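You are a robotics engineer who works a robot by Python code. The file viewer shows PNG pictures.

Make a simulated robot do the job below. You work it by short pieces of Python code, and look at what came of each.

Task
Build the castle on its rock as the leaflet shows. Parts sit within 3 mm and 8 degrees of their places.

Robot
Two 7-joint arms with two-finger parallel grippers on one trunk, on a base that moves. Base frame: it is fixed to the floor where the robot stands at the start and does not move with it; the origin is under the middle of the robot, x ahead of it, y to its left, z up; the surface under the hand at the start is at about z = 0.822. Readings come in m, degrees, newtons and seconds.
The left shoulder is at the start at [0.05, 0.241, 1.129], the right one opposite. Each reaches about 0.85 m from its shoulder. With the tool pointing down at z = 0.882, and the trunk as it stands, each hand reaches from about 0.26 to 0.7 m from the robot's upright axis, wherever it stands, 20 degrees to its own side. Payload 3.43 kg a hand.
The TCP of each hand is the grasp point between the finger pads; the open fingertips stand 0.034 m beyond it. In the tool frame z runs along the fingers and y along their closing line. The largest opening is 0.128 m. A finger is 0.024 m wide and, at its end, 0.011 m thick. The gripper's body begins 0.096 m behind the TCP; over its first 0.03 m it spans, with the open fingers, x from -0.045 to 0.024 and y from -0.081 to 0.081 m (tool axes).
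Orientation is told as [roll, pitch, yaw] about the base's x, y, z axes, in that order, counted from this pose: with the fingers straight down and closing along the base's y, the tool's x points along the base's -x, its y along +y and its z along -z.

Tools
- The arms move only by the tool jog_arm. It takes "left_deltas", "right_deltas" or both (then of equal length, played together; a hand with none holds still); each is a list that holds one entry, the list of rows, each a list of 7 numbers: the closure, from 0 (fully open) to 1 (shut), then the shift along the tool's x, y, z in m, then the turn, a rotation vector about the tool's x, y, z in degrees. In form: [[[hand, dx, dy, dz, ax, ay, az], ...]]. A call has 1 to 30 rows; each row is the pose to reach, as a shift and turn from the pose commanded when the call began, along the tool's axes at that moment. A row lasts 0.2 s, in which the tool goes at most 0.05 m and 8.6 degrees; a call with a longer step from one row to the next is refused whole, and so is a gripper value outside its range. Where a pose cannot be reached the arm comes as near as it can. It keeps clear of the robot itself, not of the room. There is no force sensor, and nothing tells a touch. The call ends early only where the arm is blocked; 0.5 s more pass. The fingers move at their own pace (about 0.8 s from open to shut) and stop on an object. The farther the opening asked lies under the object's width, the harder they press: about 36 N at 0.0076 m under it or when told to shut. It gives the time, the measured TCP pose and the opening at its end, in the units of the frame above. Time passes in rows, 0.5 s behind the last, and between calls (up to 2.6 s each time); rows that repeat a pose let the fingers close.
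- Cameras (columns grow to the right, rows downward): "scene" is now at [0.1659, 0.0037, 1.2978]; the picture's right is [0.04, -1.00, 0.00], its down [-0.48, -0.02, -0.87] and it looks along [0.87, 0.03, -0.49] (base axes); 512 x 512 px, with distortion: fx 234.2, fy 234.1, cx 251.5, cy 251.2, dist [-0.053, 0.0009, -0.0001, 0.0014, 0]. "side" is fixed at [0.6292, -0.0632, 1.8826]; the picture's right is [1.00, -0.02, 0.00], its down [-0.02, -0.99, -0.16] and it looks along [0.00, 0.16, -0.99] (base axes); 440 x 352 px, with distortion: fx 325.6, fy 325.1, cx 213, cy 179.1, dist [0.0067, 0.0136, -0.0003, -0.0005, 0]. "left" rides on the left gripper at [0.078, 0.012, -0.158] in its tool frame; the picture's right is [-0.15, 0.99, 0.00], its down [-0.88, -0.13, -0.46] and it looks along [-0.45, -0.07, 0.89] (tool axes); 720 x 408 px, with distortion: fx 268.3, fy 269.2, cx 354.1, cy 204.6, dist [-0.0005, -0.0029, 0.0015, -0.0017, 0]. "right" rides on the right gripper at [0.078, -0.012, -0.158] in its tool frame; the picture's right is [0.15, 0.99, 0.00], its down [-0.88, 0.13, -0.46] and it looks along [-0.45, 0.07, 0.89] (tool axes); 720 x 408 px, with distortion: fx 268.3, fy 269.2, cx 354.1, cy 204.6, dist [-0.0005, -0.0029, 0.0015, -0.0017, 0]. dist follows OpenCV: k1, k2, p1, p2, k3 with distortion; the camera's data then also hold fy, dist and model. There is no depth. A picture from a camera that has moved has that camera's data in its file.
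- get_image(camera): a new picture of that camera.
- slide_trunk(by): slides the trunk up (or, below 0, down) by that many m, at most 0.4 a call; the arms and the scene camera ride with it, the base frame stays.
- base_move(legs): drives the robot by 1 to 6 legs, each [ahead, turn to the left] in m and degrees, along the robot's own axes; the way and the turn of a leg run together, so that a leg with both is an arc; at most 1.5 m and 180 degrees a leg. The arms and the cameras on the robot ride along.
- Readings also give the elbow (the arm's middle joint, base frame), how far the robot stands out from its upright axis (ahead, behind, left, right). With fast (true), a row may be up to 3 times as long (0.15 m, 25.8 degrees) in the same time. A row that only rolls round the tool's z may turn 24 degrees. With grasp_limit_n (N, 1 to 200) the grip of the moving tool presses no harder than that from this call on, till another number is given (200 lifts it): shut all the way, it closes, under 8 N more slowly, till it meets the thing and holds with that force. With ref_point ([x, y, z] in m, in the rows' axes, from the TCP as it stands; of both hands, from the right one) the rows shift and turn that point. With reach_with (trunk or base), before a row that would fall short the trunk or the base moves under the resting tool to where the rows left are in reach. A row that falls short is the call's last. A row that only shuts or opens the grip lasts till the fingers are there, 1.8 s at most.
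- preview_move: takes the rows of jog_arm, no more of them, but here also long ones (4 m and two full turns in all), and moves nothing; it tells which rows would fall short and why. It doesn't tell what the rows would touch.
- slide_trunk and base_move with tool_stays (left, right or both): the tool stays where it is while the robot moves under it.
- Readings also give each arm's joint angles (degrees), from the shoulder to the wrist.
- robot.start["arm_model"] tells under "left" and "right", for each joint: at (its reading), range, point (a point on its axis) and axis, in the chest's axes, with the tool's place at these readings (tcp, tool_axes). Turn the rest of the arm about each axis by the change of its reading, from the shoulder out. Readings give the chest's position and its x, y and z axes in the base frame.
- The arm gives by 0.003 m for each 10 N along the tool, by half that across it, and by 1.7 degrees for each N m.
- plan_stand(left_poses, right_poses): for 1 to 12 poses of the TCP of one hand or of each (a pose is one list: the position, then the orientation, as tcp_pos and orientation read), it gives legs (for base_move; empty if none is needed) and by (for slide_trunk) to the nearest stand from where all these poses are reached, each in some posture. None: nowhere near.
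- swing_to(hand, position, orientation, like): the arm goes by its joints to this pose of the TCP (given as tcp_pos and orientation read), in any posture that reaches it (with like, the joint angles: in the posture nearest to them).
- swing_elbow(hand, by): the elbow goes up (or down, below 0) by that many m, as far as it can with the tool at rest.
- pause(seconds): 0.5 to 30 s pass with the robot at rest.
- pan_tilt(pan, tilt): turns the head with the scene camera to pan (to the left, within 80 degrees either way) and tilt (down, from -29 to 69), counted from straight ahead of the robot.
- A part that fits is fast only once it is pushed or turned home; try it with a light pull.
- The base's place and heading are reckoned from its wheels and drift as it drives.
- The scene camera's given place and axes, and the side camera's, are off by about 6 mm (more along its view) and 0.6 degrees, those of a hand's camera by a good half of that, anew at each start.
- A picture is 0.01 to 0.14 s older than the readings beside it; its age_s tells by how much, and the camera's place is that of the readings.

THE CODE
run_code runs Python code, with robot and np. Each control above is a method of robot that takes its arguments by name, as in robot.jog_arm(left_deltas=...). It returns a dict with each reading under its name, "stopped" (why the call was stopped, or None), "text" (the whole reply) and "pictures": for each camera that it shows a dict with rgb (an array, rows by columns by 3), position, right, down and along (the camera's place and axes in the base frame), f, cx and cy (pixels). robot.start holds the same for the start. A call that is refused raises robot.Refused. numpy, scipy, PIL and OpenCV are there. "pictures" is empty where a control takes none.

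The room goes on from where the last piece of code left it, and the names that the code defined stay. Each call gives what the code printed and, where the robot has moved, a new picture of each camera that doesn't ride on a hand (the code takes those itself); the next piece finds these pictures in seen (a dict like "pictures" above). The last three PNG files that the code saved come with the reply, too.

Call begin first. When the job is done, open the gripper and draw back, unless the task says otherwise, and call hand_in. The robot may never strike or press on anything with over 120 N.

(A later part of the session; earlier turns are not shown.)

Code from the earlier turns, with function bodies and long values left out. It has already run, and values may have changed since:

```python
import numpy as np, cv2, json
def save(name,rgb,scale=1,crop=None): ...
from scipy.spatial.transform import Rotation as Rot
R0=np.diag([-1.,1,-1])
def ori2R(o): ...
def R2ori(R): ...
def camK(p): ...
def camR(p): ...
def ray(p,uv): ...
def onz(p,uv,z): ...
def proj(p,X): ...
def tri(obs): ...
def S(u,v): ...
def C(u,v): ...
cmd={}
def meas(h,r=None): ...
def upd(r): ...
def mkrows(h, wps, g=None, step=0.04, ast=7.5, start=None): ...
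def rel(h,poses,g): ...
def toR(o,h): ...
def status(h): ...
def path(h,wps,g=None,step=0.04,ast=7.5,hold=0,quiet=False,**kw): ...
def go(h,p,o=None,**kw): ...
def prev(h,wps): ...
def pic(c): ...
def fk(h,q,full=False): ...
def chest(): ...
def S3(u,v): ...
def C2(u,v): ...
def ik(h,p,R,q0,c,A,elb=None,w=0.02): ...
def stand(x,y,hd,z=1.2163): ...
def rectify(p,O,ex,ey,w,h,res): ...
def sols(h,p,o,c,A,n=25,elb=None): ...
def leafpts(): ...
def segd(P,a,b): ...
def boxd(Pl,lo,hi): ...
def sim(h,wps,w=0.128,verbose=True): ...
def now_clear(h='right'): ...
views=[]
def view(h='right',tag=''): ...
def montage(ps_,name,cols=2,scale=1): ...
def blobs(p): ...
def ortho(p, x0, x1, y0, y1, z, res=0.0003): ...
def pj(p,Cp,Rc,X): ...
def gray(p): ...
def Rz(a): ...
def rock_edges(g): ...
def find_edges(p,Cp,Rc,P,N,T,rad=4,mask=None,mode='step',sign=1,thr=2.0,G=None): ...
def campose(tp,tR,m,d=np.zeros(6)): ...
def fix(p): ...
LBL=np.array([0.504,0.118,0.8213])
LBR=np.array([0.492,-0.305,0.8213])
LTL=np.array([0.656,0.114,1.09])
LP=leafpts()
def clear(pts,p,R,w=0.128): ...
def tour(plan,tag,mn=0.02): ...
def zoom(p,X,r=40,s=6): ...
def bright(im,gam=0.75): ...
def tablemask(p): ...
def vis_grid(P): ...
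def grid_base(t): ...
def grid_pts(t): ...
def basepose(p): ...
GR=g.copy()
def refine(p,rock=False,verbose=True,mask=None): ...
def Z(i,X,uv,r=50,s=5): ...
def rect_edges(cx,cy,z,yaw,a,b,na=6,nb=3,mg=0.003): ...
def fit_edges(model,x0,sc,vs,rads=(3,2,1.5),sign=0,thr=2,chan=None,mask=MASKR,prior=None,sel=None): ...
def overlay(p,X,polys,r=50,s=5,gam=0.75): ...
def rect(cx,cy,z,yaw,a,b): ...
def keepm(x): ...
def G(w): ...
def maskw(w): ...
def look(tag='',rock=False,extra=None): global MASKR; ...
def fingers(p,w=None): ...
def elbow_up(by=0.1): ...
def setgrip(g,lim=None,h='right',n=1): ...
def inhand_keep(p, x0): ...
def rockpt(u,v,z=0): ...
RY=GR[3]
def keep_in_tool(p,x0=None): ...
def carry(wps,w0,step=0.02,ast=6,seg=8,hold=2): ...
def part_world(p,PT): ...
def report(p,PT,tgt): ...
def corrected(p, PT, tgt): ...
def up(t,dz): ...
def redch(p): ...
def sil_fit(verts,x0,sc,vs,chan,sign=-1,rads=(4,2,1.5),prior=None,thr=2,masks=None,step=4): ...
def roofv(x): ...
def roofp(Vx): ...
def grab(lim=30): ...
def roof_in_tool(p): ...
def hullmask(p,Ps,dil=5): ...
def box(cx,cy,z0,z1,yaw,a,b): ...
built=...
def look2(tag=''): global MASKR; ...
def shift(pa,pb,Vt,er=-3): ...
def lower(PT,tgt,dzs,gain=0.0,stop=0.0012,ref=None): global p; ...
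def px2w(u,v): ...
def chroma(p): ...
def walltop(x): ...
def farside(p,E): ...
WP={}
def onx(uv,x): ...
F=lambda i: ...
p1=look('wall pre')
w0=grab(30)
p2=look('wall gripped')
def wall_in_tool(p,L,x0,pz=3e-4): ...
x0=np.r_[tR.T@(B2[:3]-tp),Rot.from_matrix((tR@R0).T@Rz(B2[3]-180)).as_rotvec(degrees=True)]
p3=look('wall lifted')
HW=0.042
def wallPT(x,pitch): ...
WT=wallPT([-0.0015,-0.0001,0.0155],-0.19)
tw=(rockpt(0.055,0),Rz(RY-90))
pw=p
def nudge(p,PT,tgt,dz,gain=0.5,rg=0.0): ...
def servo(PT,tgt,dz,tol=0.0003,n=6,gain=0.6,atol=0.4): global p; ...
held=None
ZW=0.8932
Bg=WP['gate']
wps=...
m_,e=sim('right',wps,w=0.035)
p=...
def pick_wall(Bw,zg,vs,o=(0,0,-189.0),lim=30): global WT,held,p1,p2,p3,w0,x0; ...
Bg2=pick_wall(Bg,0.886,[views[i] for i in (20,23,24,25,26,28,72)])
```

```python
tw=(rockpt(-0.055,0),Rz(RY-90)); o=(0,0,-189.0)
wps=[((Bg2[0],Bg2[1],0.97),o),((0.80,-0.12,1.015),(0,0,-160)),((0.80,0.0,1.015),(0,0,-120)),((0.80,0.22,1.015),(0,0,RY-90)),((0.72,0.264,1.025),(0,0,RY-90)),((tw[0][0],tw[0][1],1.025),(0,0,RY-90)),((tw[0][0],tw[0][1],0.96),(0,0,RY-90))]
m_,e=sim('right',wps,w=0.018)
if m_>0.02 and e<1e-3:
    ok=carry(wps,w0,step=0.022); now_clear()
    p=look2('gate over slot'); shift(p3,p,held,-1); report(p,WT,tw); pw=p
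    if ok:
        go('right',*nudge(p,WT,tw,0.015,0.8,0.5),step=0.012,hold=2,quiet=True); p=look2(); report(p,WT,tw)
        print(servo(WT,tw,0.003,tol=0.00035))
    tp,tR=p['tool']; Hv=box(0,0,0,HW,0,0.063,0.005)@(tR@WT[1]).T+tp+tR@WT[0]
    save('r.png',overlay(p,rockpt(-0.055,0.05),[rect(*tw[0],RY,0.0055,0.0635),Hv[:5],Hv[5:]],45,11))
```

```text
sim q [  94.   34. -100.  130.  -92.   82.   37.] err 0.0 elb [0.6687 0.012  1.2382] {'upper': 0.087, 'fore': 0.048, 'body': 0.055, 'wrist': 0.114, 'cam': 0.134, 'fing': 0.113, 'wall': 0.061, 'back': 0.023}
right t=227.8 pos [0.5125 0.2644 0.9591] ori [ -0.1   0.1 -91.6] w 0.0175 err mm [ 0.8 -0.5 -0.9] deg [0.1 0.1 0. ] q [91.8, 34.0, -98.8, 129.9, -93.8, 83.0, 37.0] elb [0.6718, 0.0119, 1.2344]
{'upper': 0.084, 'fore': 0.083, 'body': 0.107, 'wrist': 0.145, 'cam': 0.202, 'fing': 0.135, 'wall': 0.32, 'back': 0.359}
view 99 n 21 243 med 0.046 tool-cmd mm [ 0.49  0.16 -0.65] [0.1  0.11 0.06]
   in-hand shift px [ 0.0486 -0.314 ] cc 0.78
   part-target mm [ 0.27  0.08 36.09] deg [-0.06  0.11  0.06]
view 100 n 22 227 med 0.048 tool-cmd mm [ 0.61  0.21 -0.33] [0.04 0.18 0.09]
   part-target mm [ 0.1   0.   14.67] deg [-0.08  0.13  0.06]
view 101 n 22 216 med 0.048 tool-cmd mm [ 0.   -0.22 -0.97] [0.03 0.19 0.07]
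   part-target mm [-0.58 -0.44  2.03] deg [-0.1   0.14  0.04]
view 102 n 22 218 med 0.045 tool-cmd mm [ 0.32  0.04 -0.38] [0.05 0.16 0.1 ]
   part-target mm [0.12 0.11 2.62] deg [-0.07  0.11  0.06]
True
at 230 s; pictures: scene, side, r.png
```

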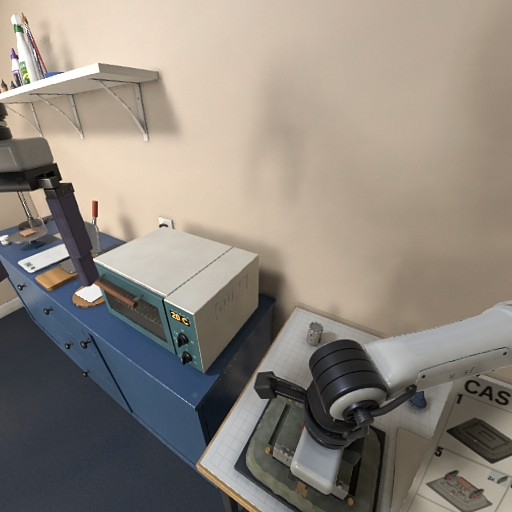

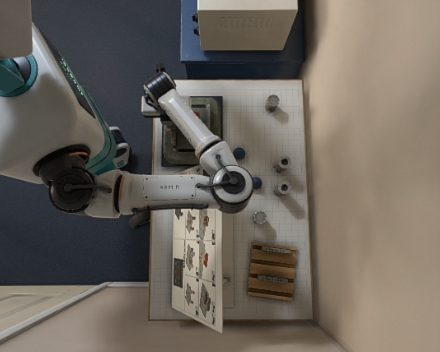

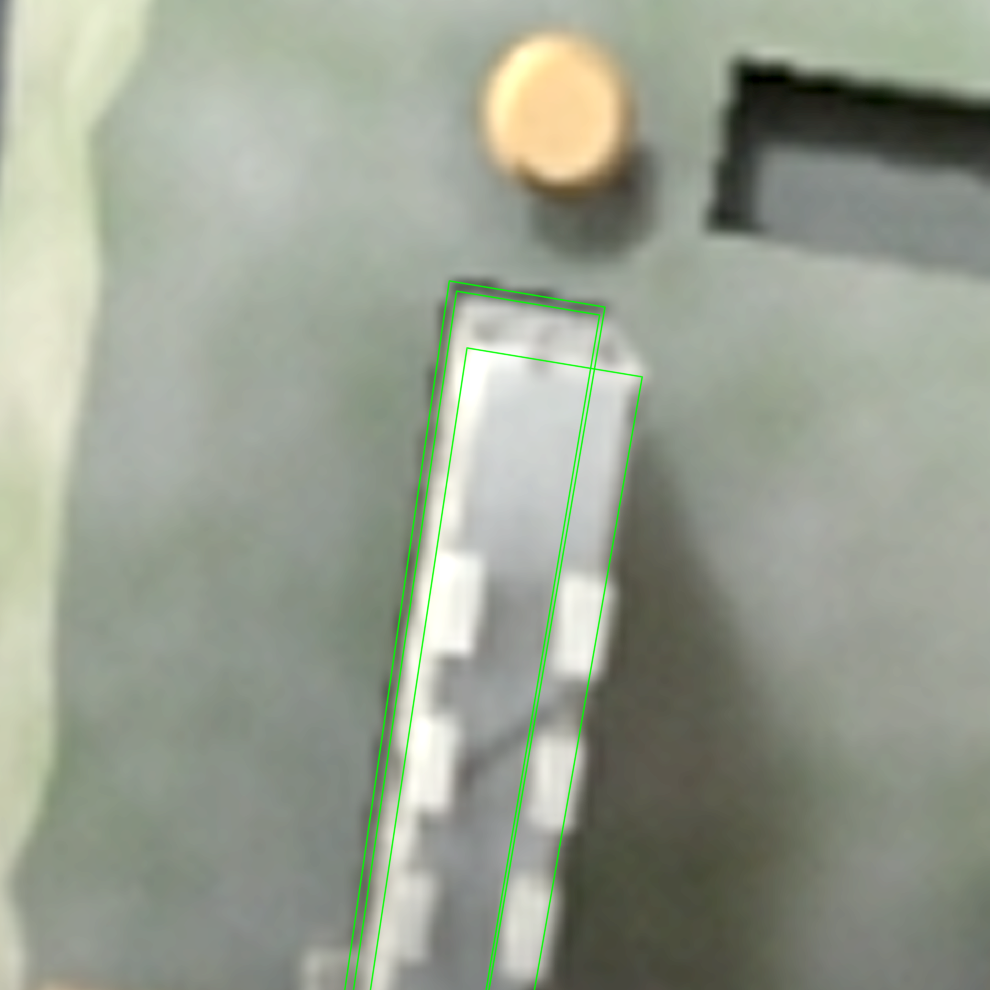

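```python
lower(WT,tw,[-0.001,-0.004,-0.007,-0.009,-0.011,-0.013],ref=pw)
save('r.png',overlay(p,rockpt(-0.055,0.03),[rect(*tw[0],RY,0.0055,0.0635)],70,7))
```

```text
view 103 n 22 216 med 0.047 tool-cmd mm [ 0.75 -0.07  0.21] [0.06 0.15 0.07]
 dz -1.0 w 0.0175
   part-target mm [ 0.56 -0.   -0.79] deg [-0.07  0.1   0.04]
   in-hand shift px [-0.068  -0.0029] cc 0.97
view 104 n 22 209 med 0.053 tool-cmd mm [ 1.06 -0.14 -0.06] [0.09 0.15 0.11]
 dz -4.0 w 0.0175
   part-target mm [ 0.87 -0.04 -4.06] deg [-0.04  0.1   0.08]
   in-hand shift px [-0.0482  0.01  ] cc 0.97
view 105 n 22 206 med 0.048 tool-cmd mm [ 0.84 -0.4  -0.14] [0.03 0.17 0.07]
 dz -7.0 w 0.0175
   part-target mm [ 0.63 -0.37 -7.14] deg [-0.1   0.12  0.04]
   in-hand shift px [-0.0355  0.0086] cc 0.97
view 106 n 23 203 med 0.044 tool-cmd mm [ 0.82 -0.49 -0.73] [0.03 0.17 0.08]
 dz -9.0 w 0.0175
   part-target mm [ 0.62 -0.45 -9.73] deg [-0.1   0.11  0.04]
   in-hand shift px [-0.0514  0.0283] cc 0.96
view 107 n 24 204 med 0.046 tool-cmd mm [ 0.78 -0.21  0.32] [0.16 0.13 0.09]
 dz -11.0 w 0.0175
   part-target mm [  0.61  -0.03 -10.67] deg [0.03 0.08 0.06]
   in-hand shift px [-0.0245 -0.0094] cc 0.96
view 108 n 24 200 med 0.048 tool-cmd mm [ 0.72 -0.3   2.35] [0.16 0.07 0.09]
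 dz -13.0 w 0.0175
   part-target mm [  0.61  -0.12 -10.65] deg [0.03 0.02 0.06]
   in-hand shift px [-0.0305  0.0097] cc 0.96
contact
at 233 s; pictures: scene, side, r.png
```

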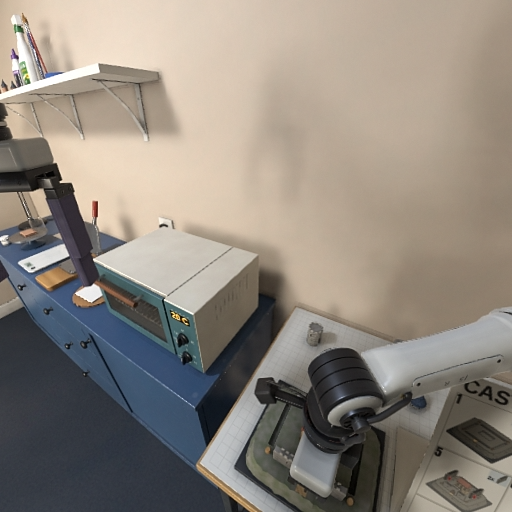

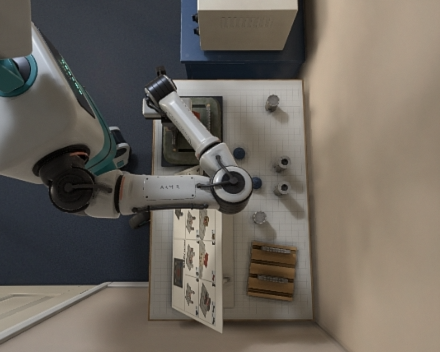

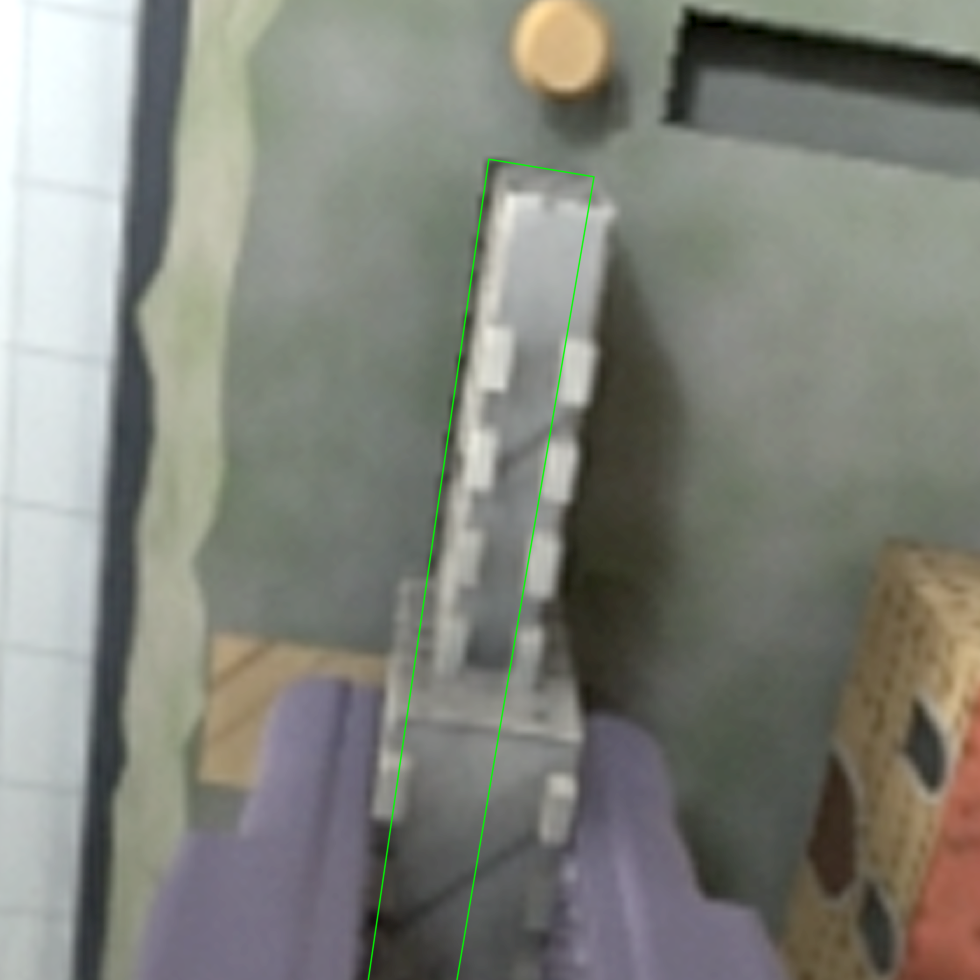

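```python
go('right',*nudge(p,WT,tw,-0.0104,1.0),hold=1,quiet=True); p=look2(); report(p,WT,tw)
setgrip(G(0.03),n=2); held=None
go('right',cmd['right'][0]+[0,0,0.09],step=0.018,hold=2)
built+= [box(*tw[0][:2],GR[2],ZW+0.004,RY,0.005,0.063),box(*tw[0][:2],GR[2],ZW+0.02,RY,0.009,0.021)]
p=look2('gate placed')
save('r.png',overlay(p,rockpt(-0.02,0.0,0.02),[rect(*tw[0][:2],ZW,RY,0.005,0.063)],120,4))
def to_rack(Bw,w=0.028):
    global p
    wps=[((0.70,0.265,1.01),None),((0.79,0.20,1.0),(0,0,-130)),((0.795,-0.05,0.99),(0,0,-170)),((Bw[0]-0.01,Bw[1]+0.01,0.97),(0,0,-189)),((Bw[0],Bw[1],0.935),(0,0,-189))]
    m_,e=sim('right',wps,w=w)
    if m_>0.012 and e<1e-3:
        path('right',wps,g=G(w),hold=2); now_clear()
        p=look('wall above'); save('r2.png',overlay(p,Bw[:3],[rect(*Bw)]+fingers(p),110,4))
        sim('right',[((Bw[0],Bw[1],0.882),(0,0,-189))],w=w)
to_rack(WP['s2'])
```

```text
view 109 n 24 198 med 0.046 tool-cmd mm [ 0.29  0.11 -0.19] [0.14 0.06 0.03]
   part-target mm [ -0.41   0.39 -10.59] deg [0.02 0.01 0.  ]
right t=234.7 pos [0.5109 0.2659 0.9142] ori [  0.2  -0.3 -91.5] w 0.0295 err mm [-0.2  0.7  1.3] deg [-0.3 -0.1  0.2] q [86.3, 32.6, -103.4, 128.0, -102.1, 80.2, 37.7] elb [0.6683, 0.0154, 1.2064]
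right t=236.2 pos [0.5117 0.264  1.0042] ori [  0.2  -0.3 -91.5] w 0.0295 err mm [ 0.6 -1.2  1.3] deg [-0.3 -0.1  0.2] q [96.7, 34.0, -93.6, 130.3, -85.7, 86.8, 37.0] elb [0.6708, 0.009, 1.2563]
view 110 n 20 266 med 0.047 tool-cmd mm [ 0.23 -0.56  0.76] [-0.22 -0.17  0.06]
sim q [  92.   93. -103.   74.  -87.   80.   19.] err 0.0 elb [ 0.5112 -0.2545  1.2232] {'upper': 0.092, 'fore': 0.053, 'body': 0.056, 'wrist': 0.099, 'cam': 0.15, 'fing': 0.107, 'wall': 0.049, 'back': 0.03}
right t=241.6 pos [ 0.8054 -0.2218  0.9375] ori [  0.2   0.  171.3] w 0.0275 err mm [-0.2  0.1  2.5] deg [-0.2  0.   0.3] q [86.3, 93.5, -96.0, 74.7, -87.4, 80.8, 18.9] elb [0.5099, -0.2552, 1.2206]
{'upper': 0.128, 'fore': 0.053, 'body': 0.102, 'wrist': 0.109, 'cam': 0.184, 'fing': 0.153, 'wall': 0.057, 'back': 0.03}
view 111 n 0 130 med 0.08 tool-cmd mm [-0.57 -0.61  1.7 ] [-0.17  0.03  0.32]
sim q [  81.   91. -102.   71.  -83.   70.   18.] err 0.0 elb [ 0.5224 -0.2459  1.2165] {'upper': 0.117, 'fore': 0.024, 'body': 0.104, 'wrist': 0.109, 'cam': 0.184, 'fing': 0.166, 'wall': 0.06, 'back': 0.03}
at 242 s; pictures: scene, side, r.png, r2.png
```

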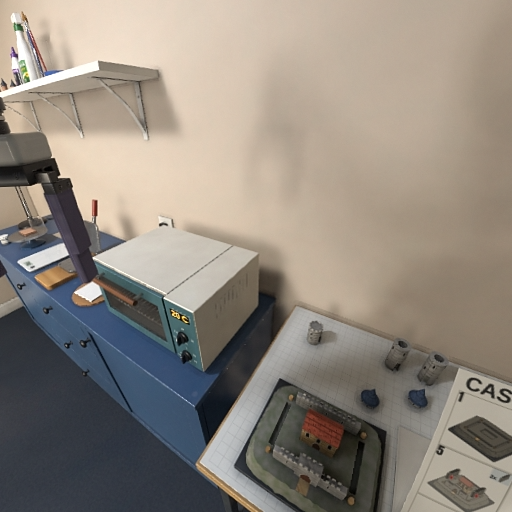

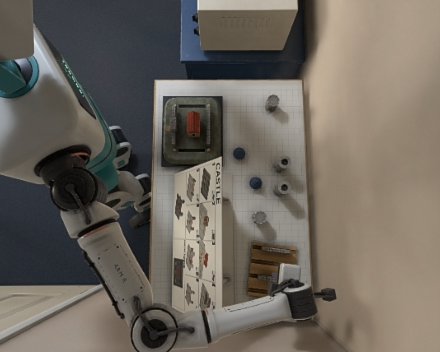

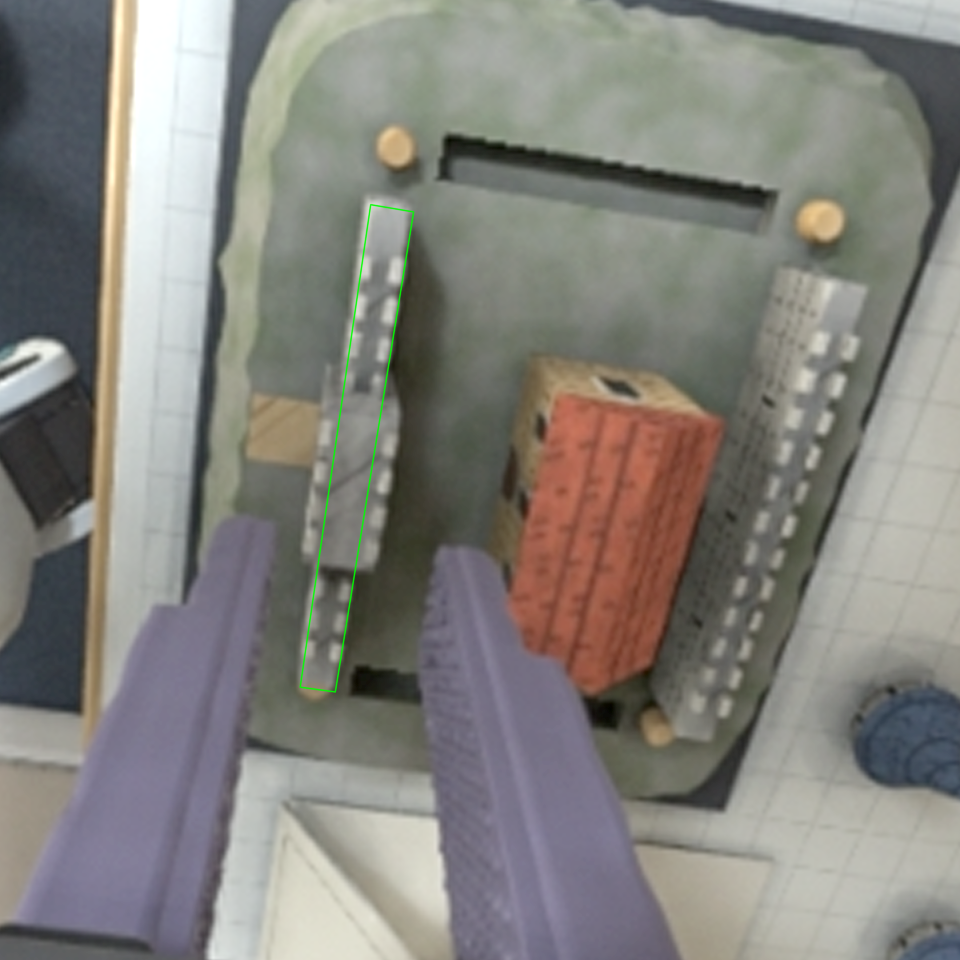

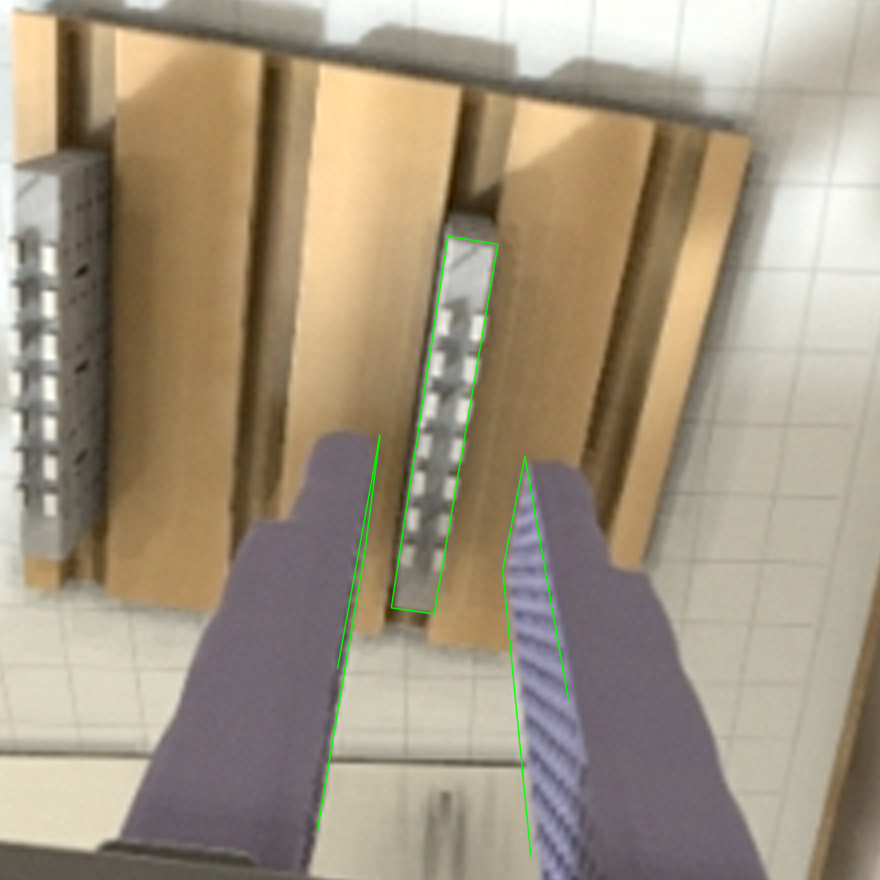

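```python
o=(0,0,-189.0)
Bs=pick_wall(WP['s2'],0.882,[views[i] for i in (20,23,24,25,26,28,72,95)])
tw=(rockpt(0,0.075),Rz(RY-180)); ot=(0,0,RY-180)
wps=[((Bs[0],Bs[1],0.97),o),((0.795,-0.12,1.012),o),((0.79,0.22,1.012),ot),((0.70,0.33,1.0),ot),((tw[0][0],tw[0][1],1.0),ot),((tw[0][0],tw[0][1],0.965),ot)]
m_,e=sim('right',wps,w=0.01)
def place_prep(wps,tw,L,vp):
    global p,pw
    ok=carry(wps,w0,step=0.022); now_clear()
    p=look2('over slot'); shift(p3,p,held,-1); report(p,WT,tw); pw=p
    if ok:
        go('right',*nudge(p,WT,tw,0.012,0.8,0.5),step=0.01,hold=2,quiet=True); p=look2(); report(p,WT,tw); now_clear()
        print(servo(WT,tw,0.002,tol=0.00035))
    tp,tR=p['tool']; Hv=box(0,0,0,HW,0,L,0.005)@(tR@WT[1]).T+tp+tR@WT[0]
    save('r.png',overlay(p,vp,[rect(*tw[0],RY,L+0.0005,0.0055),Hv[:5],Hv[5:]],45,11))
if m_>0.02 and e<1e-3: place_prep(wps,tw,0.043,rockpt(0.03,0.075))
```

```text
fit [ 0.8054 -0.2219  0.8668 -8.8925  0.0429  0.0048] n [7, 7, 10, 7, 10, 10, 2, 2, 6] med 0.05
{'upper': 0.122, 'fore': 0.035, 'body': 0.106, 'wrist': 0.109, 'cam': 0.184, 'fing': 0.169, 'wall': 0.06, 'back': 0.029}
right t=243.6 pos [ 0.8045 -0.2218  0.8833] ori [  0.3  -0.1 170.9] w 0.0275 err mm [-0.9  0.1  1.3] deg [-0.3  0.1 -0.1] q [80.2, 90.9, -100.7, 72.1, -83.5, 70.6, 18.7] elb [0.5198, -0.2503, 1.2169]
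{'upper': 0.117, 'fore': 0.024, 'body': 0.111, 'wrist': 0.108, 'cam': 0.183, 'fing': 0.177, 'wall': 0.063, 'back': 0.03}
view 112 n 0 110 med 0.065 tool-cmd mm [-0.47  0.27  0.06] [-0.22  0.03 -0.15]
right t=245.8 pos [ 0.8045 -0.2219  0.8834] ori [  0.3  -0.1 170.9] w 0.0092 err mm [-0.9  0.   1.4] deg [-0.3  0.1 -0.1] q [80.2, 90.9, -100.7, 72.2, -83.5, 70.6, 18.7] elb [0.5198, -0.2503, 1.2169]
view 113 n 0 109 med 0.058 tool-cmd mm [-0.45  0.17  0.13] [-0.23  0.01 -0.14]
expected [ 0.0005  0.      0.0154 -0.2327 -0.0294  0.1446]
fit [ 0.0002 -0.0005  0.0155 -0.233   0.0516  0.1579] n [12] med 0.065
right t=247.1 pos [ 0.8055 -0.2222  0.9031] ori [  0.4  -0.1 170.9] w 0.0092 err mm [ 0.1 -0.3  1.1] deg [-0.4  0.2 -0.1] q [81.6, 92.0, -98.1, 73.2, -85.1, 74.4, 19.1] elb [0.5175, -0.2534, 1.2203]
view 114 n 0 118 med 0.065 tool-cmd mm [0.17 0.1  0.65] [-0.24  0.06 -0.14]
fit [ 0.0002 -0.0005  0.0154 -0.2323  0.7157  0.421 ] n [12] med 0.048
sim q [ 87.  26. -90. 109. -94.  89. 114.] err 0.0 elb [0.6653 0.0537 1.2055] {'upper': 0.056, 'fore': 0.046, 'body': 0.083, 'wrist': 0.109, 'cam': 0.174, 'fing': 0.121, 'wall': 0.055, 'back': 0.03}
right t=259.1 pos [0.5686 0.3385 0.9647] ori [  0.   -0.1 178.3] w 0.0092 err mm [-0.2  0.2 -0.3] deg [ 0.   0.1 -0.1] q [83.4, 25.9, -88.1, 109.1, -95.7, 91.1, 114.1] elb [0.665, 0.057, 1.1972]
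{'upper': 0.047, 'fore': 0.051, 'body': 0.145, 'wrist': 0.187, 'cam': 0.182, 'fing': 0.197, 'wall': 0.364, 'back': 0.27}
view 115 n 11 70 med 0.078 tool-cmd mm [ 0.03 -0.52 -0.97] [-0.07  0.12 -0.1 ]
   in-hand shift px [ 0.0213 -0.0784] cc 0.82
   part-target mm [ 0.36 -0.5  45.02] deg [-0.07  0.15 -0.1 ]
view 116 n 7 55 med 0.08 tool-cmd mm [ 0.56  0.36 -0.99] [-0.13  0.15 -0.11]
   part-target mm [ 0.57  0.71 11.01] deg [-0.1   0.1  -0.06]
{'upper': 0.03, 'fore': 0.033, 'body': 0.143, 'wrist': 0.184, 'cam': 0.183, 'fing': 0.199, 'wall': 0.365, 'back': 0.27}
view 117 n 7 50 med 0.078 tool-cmd mm [ 0.58  0.29 -0.38] [-0.15  0.08 -0.07]
   part-target mm [0.32 0.2  1.62] deg [-0.11  0.03 -0.02]
True
at 261 s; pictures: scene, side, m.png, r.png
```

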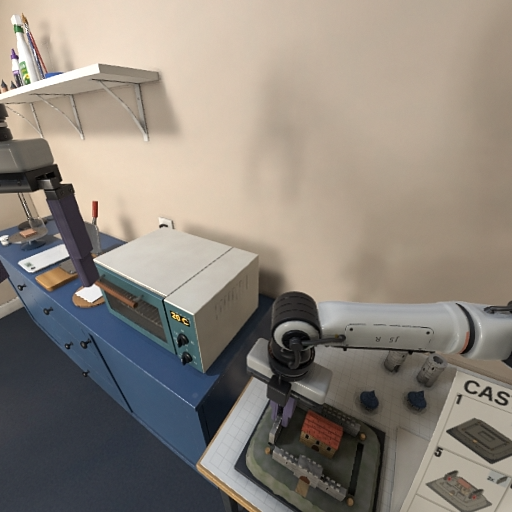

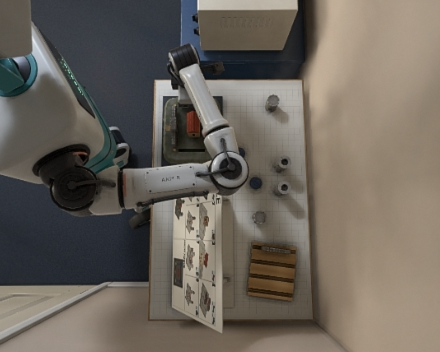

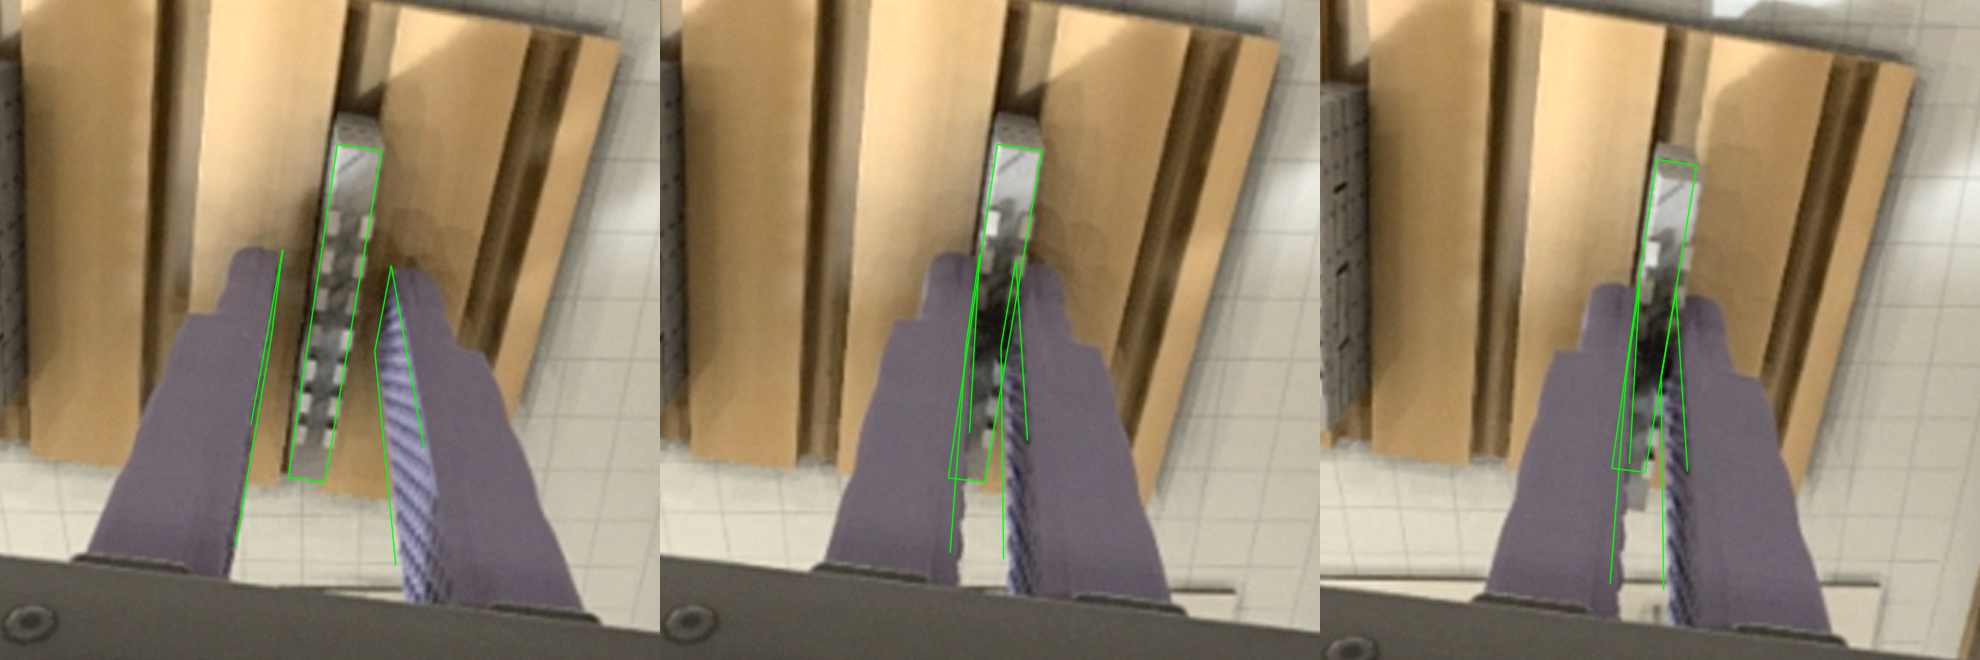

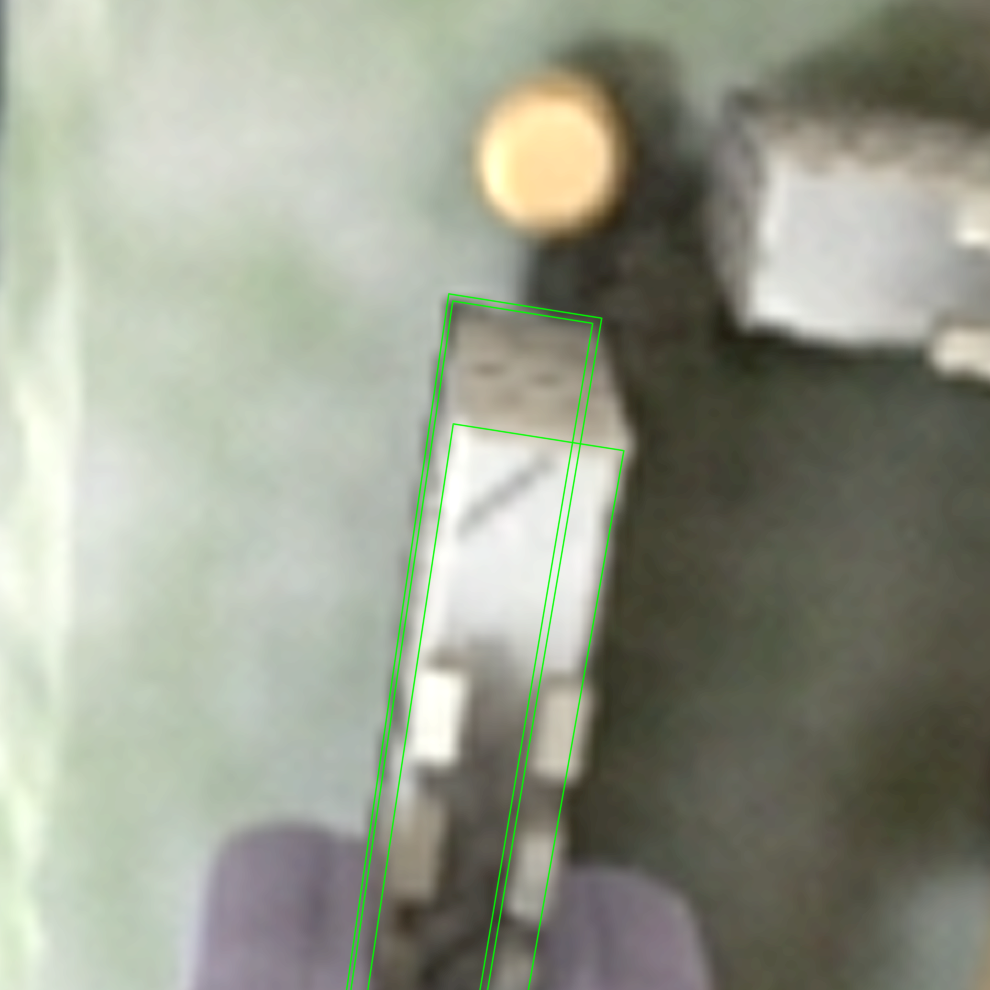

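```python
go('right',*nudge(p,WT,tw,0.010,0),hold=1,quiet=True)
elbow_up(0.12); p=look2(); report(p,WT,tw)
print(servo(WT,tw,0.002,tol=0.00035))
lower(WT,tw,[-0.001,-0.004,-0.007,-0.009,-0.011,-0.013],ref=pw)
save('r.png',overlay(p,rockpt(0.01,0.075),[rect(*tw[0],RY,0.0435,0.0055)],70,7))
```

```text
right t=263.2 pos [0.5675 0.3383 0.9289] ori [  0.   -0.1 178.3] w 0.0092 err mm [-0.6  0.  -0.1] deg [-0.   0.2 -0.1] q [106.9, 18.7, -120.6, 108.1, -81.0, 61.9, 113.8] elb [0.6538, 0.0855, 1.3053]
{'upper': 0.147, 'fore': 0.123, 'body': 0.141, 'wrist': 0.182, 'cam': 0.182, 'fing': 0.197, 'wall': 0.396, 'back': 0.271}
view 118 n 7 54 med 0.091 tool-cmd mm [ 0.48  0.06 -0.55] [-0.13  0.12 -0.13]
   part-target mm [ 0.18 -0.01  9.45] deg [-0.1   0.07 -0.08]
view 119 n 6 49 med 0.071 tool-cmd mm [ 0.2   0.17 -0.25] [-0.13  0.14 -0.11]
   part-target mm [-0.24  0.11  1.75] deg [-0.1   0.1  -0.06]
True
view 120 n 6 48 med 0.069 tool-cmd mm [ 0.33  0.13 -0.46] [-0.14  0.14 -0.11]
 dz -1.0 w 0.0092
   part-target mm [-0.1   0.06 -1.46] deg [-0.1   0.09 -0.06]
   in-hand shift px [-0.1314 -0.0007] cc 0.94
view 121 n 6 47 med 0.074 tool-cmd mm [ 0.54 -0.02 -0.74] [-0.16  0.16 -0.13]
 dz -4.0 w 0.0092
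   part-target mm [ 0.09 -0.11 -4.74] deg [-0.12  0.12 -0.08]
   in-hand shift px [-0.0885  0.0004] cc 0.93
view 122 n 5 48 med 0.068 tool-cmd mm [ 0.5   0.08 -0.21] [-0.14  0.14 -0.13]
 dz -7.0 w 0.0092
   part-target mm [ 0.08  0.01 -7.21] deg [-0.11  0.09 -0.08]
   in-hand shift px [-0.1063  0.0132] cc 0.92
view 123 n 5 44 med 0.077 tool-cmd mm [ 0.57  0.07 -0.62] [-0.15  0.16 -0.14]
 dz -9.0 w 0.0092
   part-target mm [ 0.12 -0.02 -9.63] deg [-0.12  0.12 -0.09]
   in-hand shift px [-0.1057 -0.0053] cc 0.92
view 124 n 5 45 med 0.089 tool-cmd mm [0.45 0.04 0.35] [-0.16  0.09 -0.16]
 dz -11.0 w 0.0092
   part-target mm [  0.07  -0.06 -10.65] deg [-0.12  0.04 -0.11]
   in-hand shift px [-0.1686 -0.0047] cc 0.92
view 125 n 5 44 med 0.085 tool-cmd mm [0.46 0.05 2.29] [-0.13  0.04 -0.16]
 dz -13.0 w 0.0092
   part-target mm [  0.13  -0.02 -10.71] deg [-0.09 -0.01 -0.11]
   in-hand shift px [-0.0971  0.0087] cc 0.92
contact
at 267 s; pictures: scene, side, r.png
```

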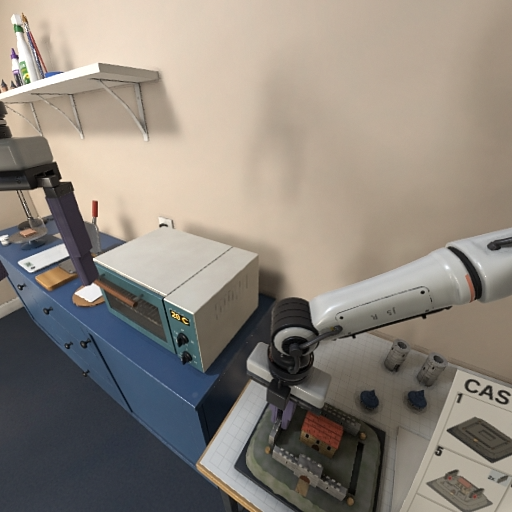

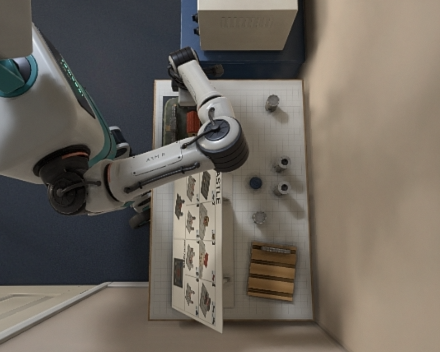

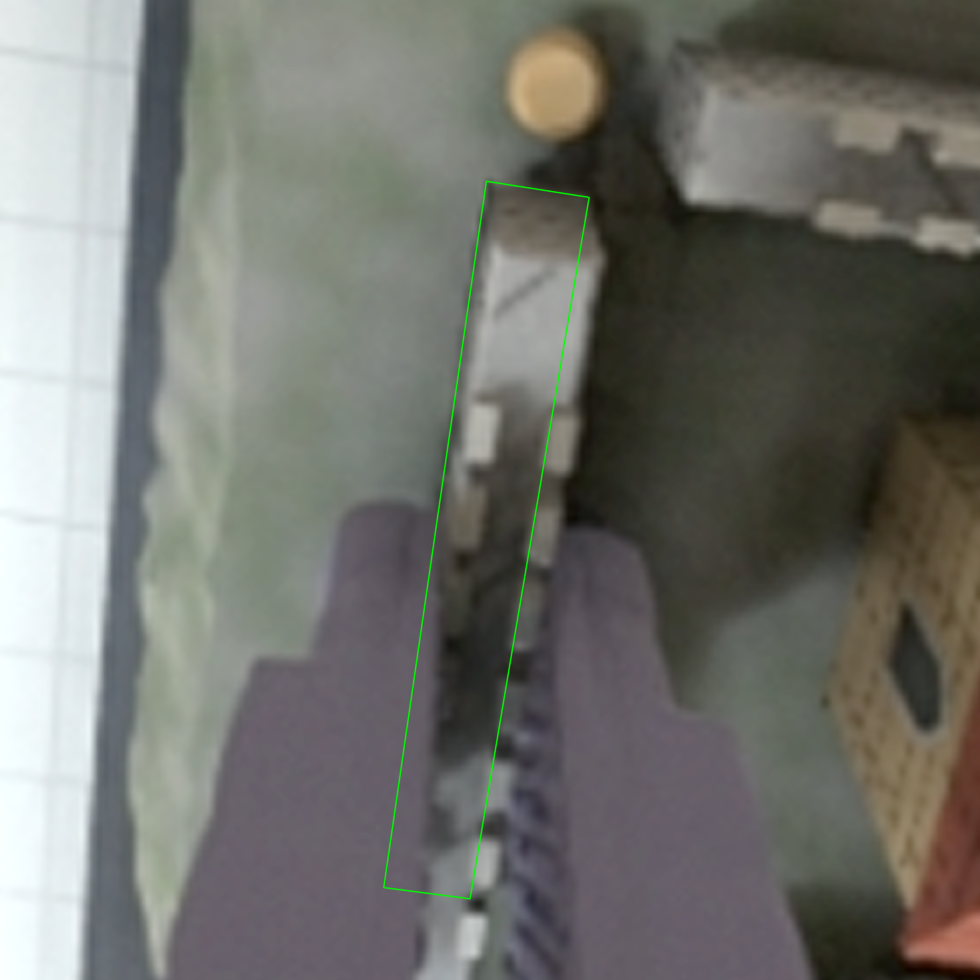

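```python
go('right',*nudge(p,WT,tw,-0.0106,0),hold=1,quiet=True)
setgrip(G(0.022),n=2); held=None
go('right',cmd['right'][0]+[0,0,0.10],step=0.02,hold=2)
built+= [box(*tw[0][:2],GR[2],ZW+0.004,RY,0.043,0.005)]
p=look2('left placed')
def drawfull(p,polys,s=1):
    q=fix(p); im=cv2.resize(p['rgb'],None,fx=s,fy=s,interpolation=cv2.INTER_CUBIC).copy()
    for P in polys:
        P=np.concatenate([np.linspace(a,b,20) for a,b in zip(P[:-1],P[1:])]); P=P[((P-p['C'])@p['R'].T)[:,2]>0.02]
        if len(P)>1: cv2.polylines(im,[np.round(((pj(p,p['C'],p['R'],P)+.5)*s-.5)*16).astype(np.int32)],False,(0,255,0),1,cv2.LINE_AA,4)
    return im
montage([drawfull(q,[np.array([LBR,LBL,LTL,LTL+LBR-LBL])]) for q in (views[0],views[13],views[7],p,views[12],views[17])],'m.png')
```

```text
right t=268.5 pos [0.5671 0.3392 0.9088] ori [  0.    0.  178.3] w 0.0222 err mm [-0.9  0.9  0.4] deg [-0.   0.1 -0.1] q [104.4, 17.9, -122.0, 107.2, -83.7, 60.3, 114.8] elb [0.6509, 0.0891, 1.2894]
right t=270.0 pos [0.5688 0.3383 1.0081] ori [  0.    0.  178.3] w 0.0222 err mm [ 0.8  0.  -0.3] deg [-0.   0.1 -0.1] q [114.8, 21.5, -114.2, 109.4, -72.0, 69.7, 110.7] elb [0.6425, 0.0668, 1.3425]
view 126 n 13 95 med 0.085 tool-cmd mm [ 0.3  -0.18 -0.15] [-0.07  0.09 -0.16]
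at 270 s; pictures: scene, side, m.png
```

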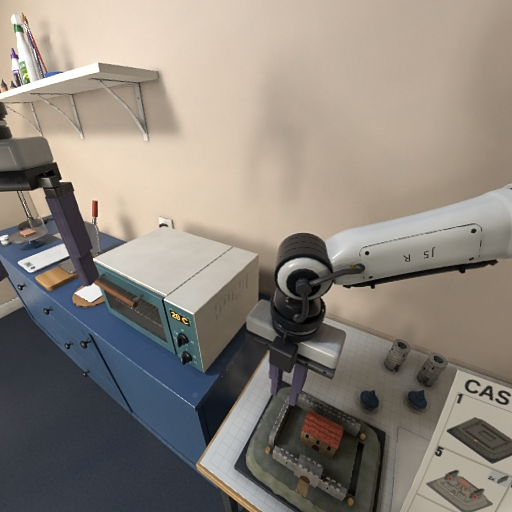

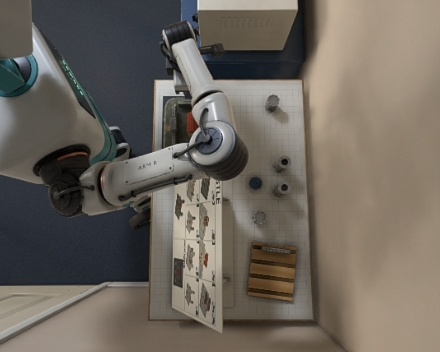

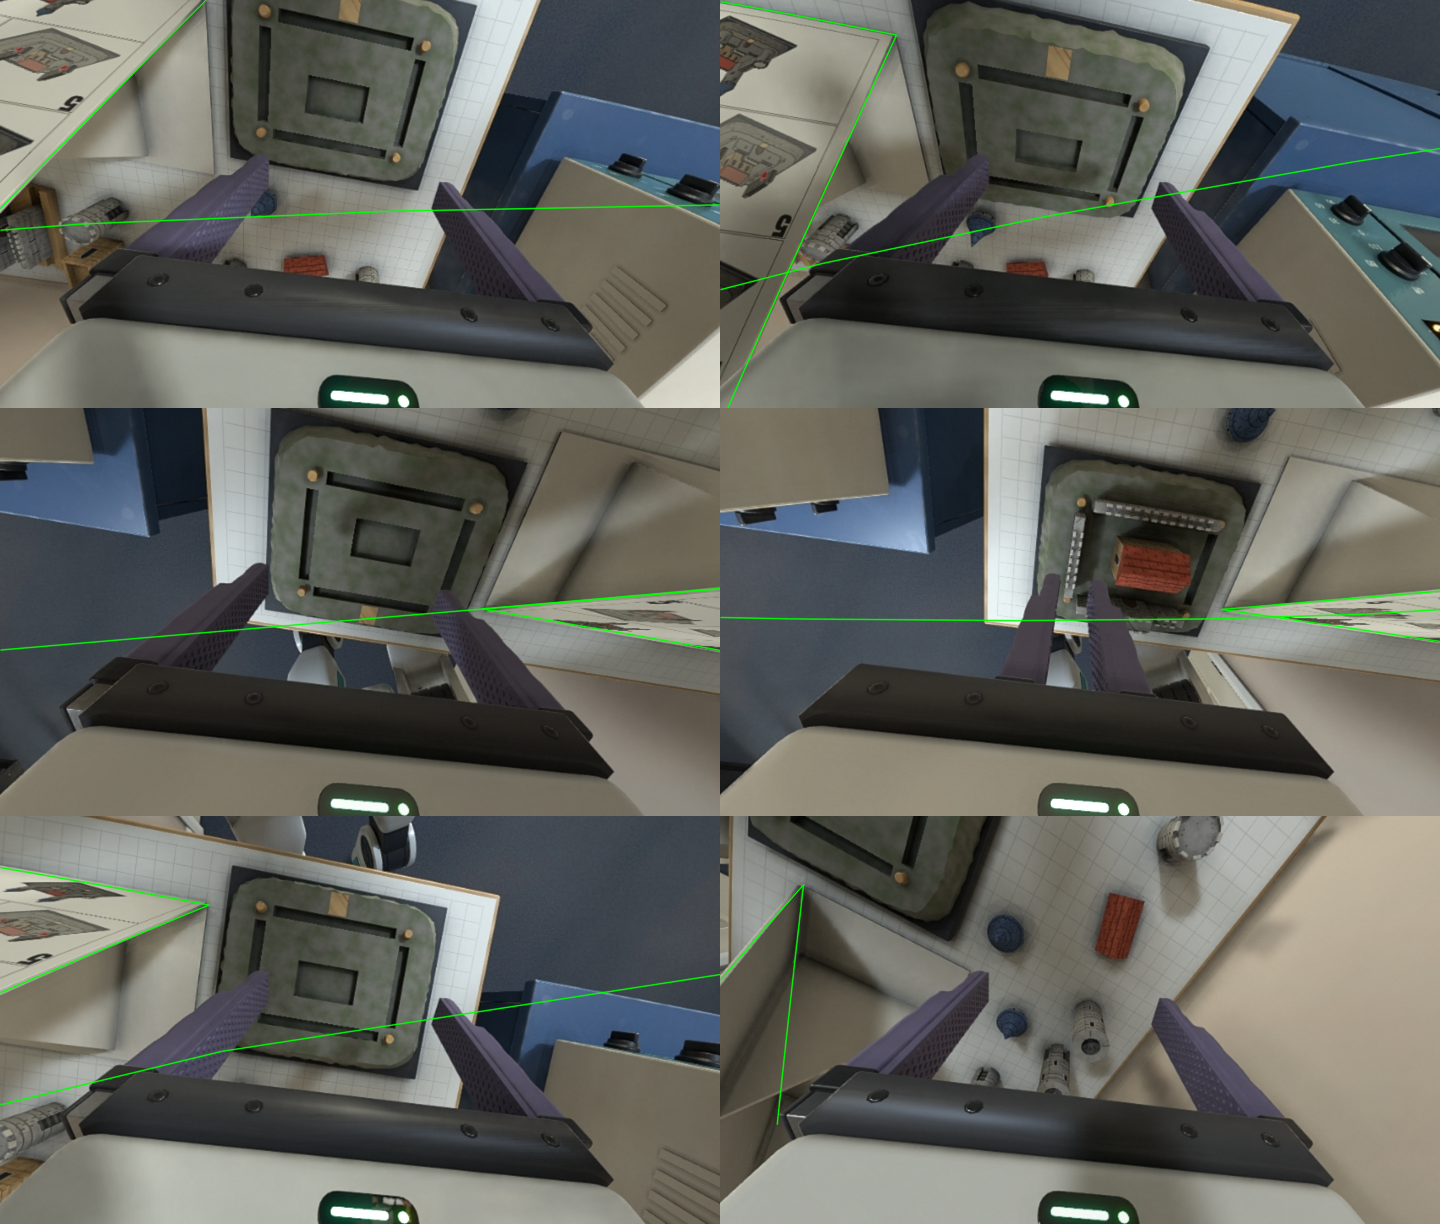

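```python
def clear(pts,p,R,w=0.128):
    Pl=(LP-p)@R; hb=max(0.068,w/2+0.019)
    cs=[p+R@np.array(v) for v in [(0.115,0.04,-0.17),(0.115,-0.04,-0.17),(0.03,hb,-0.1),(0.03,-hb,-0.1),(-0.047,hb,-0.1),(-0.047,-hb,-0.1),(0,0,0.034)]]
    xs=[c_[0] for c_ in cs]; ys=[c_[1] for c_ in cs]
    return dict(upper=segd(LP,pts[1],pts[3])-0.06,fore=segd(LP,pts[3],pts[5])-0.055,
      body=boxd(Pl,(-0.047,-hb,-0.16),(0.03,hb,-0.096)),wrist=boxd(Pl,(-0.045,-0.045,-0.29),(0.045,0.045,-0.16)),
      cam=boxd(Pl,(0.03,-0.04,-0.215),(0.115,0.04,-0.14)),fing=boxd(Pl,(-0.013,-w/2-0.02,-0.096),(0.013,w/2+0.02,0.034)),
      wall=min(pts[3][1]-0.065,pts[5][1]-0.06,min(ys))+0.375, back=0.955-max(max(xs),pts[5][0]+0.06))
to_rack(WP['s1'])
Bs=pick_wall(WP['s1'],0.882,[views[i] for i in (20,23,24,25,26,28,95,111)])
tw=(rockpt(0,-0.075),Rz(RY-180)); ot=(0,0,RY-180)
wps=[((Bs[0],Bs[1],0.97),o),((0.795,-0.08,1.012),o),((0.79,0.22,1.015),ot),((0.70,0.25,1.02),ot),((tw[0][0],0.24,1.02),ot),((tw[0][0],tw[0][1],1.02),ot)]
sim('right',wps,w=0.01)
sim('right',wps+[((tw[0][0],tw[0][1],0.908),ot)],w=0.02)
```

```text
sim q [ 114.   86. -126.   81.  -87.   78.   33.] err 0.0 elb [ 0.5418 -0.2342  1.2316] {'upper': 0.116, 'fore': 0.061, 'body': 0.061, 'wrist': 0.099, 'cam': 0.145, 'fing': 0.107, 'wall': 0.069, 'back': 0.016}
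right t=275.0 pos [ 0.8186 -0.1353  0.9353] ori [  0.2  -0.1 171.2] w 0.0284 err mm [-0.6 -0.2  0.3] deg [-0.2  0.1  0.2] q [109.4, 86.2, -121.8, 81.1, -86.9, 78.1, 32.6] elb [0.5417, -0.2343, 1.2373]
{'upper': 0.118, 'fore': 0.062, 'body': 0.115, 'wrist': 0.12, 'cam': 0.195, 'fing': 0.164, 'wall': 0.076, 'back': 0.016}
view 127 n 0 170 med 0.085 tool-cmd mm [ 0.1  -0.16 -0.24] [-0.2   0.09  0.04]
sim q [ 102.   83. -126.   78.  -83.   67.   32.] err 0.0 elb [ 0.555  -0.2231  1.2315] {'upper': 0.108, 'fore': 0.038, 'body': 0.117, 'wrist': 0.12, 'cam': 0.195, 'fing': 0.175, 'wall': 0.081, 'back': 0.016}
fit [ 0.8192 -0.1351  0.867  -8.8608  0.0428  0.0047] n [7, 6, 10, 7, 8, 10, 2, 7, 7] med 0.072
{'upper': 0.112, 'fore': 0.048, 'body': 0.119, 'wrist': 0.121, 'cam': 0.196, 'fing': 0.179, 'wall': 0.082, 'back': 0.015}
right t=276.7 pos [ 0.8194 -0.135   0.8821] ori [  0.2   0.  171.2] w 0.0284 err mm [0.2 0.1 0.1] deg [-0.2  0.   0.2] q [101.7, 83.3, -124.6, 78.5, -83.9, 67.8, 31.9] elb [0.554, -0.2243, 1.2307]
{'upper': 0.109, 'fore': 0.038, 'body': 0.125, 'wrist': 0.12, 'cam': 0.195, 'fing': 0.188, 'wall': 0.086, 'back': 0.016}
view 128 n 0 109 med 0.065 tool-cmd mm [-0.17  0.2  -0.24] [-0.23 -0.03  0.12]
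right t=278.9 pos [ 0.8194 -0.1349  0.8821] ori [  0.2   0.  171.2] w 0.0093 err mm [0.2 0.2 0.1] deg [-0.2  0.   0.2] q [101.7, 83.3, -124.6, 78.5, -83.9, 67.8, 31.9] elb [0.554, -0.2243, 1.2307]
view 129 n 0 109 med 0.074 tool-cmd mm [-0.1   0.26 -0.12] [-0.2  -0.04  0.12]
expected [ 0.0001  0.0002  0.0149 -0.193  -0.0745 -0.1241]
fit [-0.0001 -0.0005  0.015  -0.1936 -0.0179  0.0514] n [10] med 0.071
right t=280.2 pos [ 0.821  -0.1357  0.9025] ori [  0.2   0.  171.2] w 0.0093 err mm [ 1.8 -0.6  0.5] deg [-0.2  0.   0.2] q [103.8, 84.6, -122.5, 79.7, -85.4, 71.8, 32.2] elb [0.55, -0.2304, 1.2309]
view 130 n 0 134 med 0.084 tool-cmd mm [ 0.57 -0.08  0.14] [-0.17 -0.04  0.1 ]
fit [-0.0001 -0.0004  0.0151 -0.1931  0.094   0.5224] n [12] med 0.085
sim q [ 114.   53. -110.  135.  -80.   80.  109.] err 0.0 elb [ 0.6357 -0.0994  1.3057] {'upper': 0.115, 'fore': 0.057, 'body': 0.067, 'wrist': 0.106, 'cam': 0.077, 'fing': 0.051, 'wall': 0.072, 'back': 0.016}
sim q [  99.   50. -120.  132. -102.   69.  114.] err 0.0 elb [ 0.6526 -0.0768  1.2548] {'upper': 0.104, 'fore': 0.053, 'body': 0.014, 'wrist': 0.041, 'cam': 0.032, 'fing': 0.042, 'wall': 0.072, 'back': 0.016}
at 280 s; pictures: scene, side, r2.png, m.png
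```

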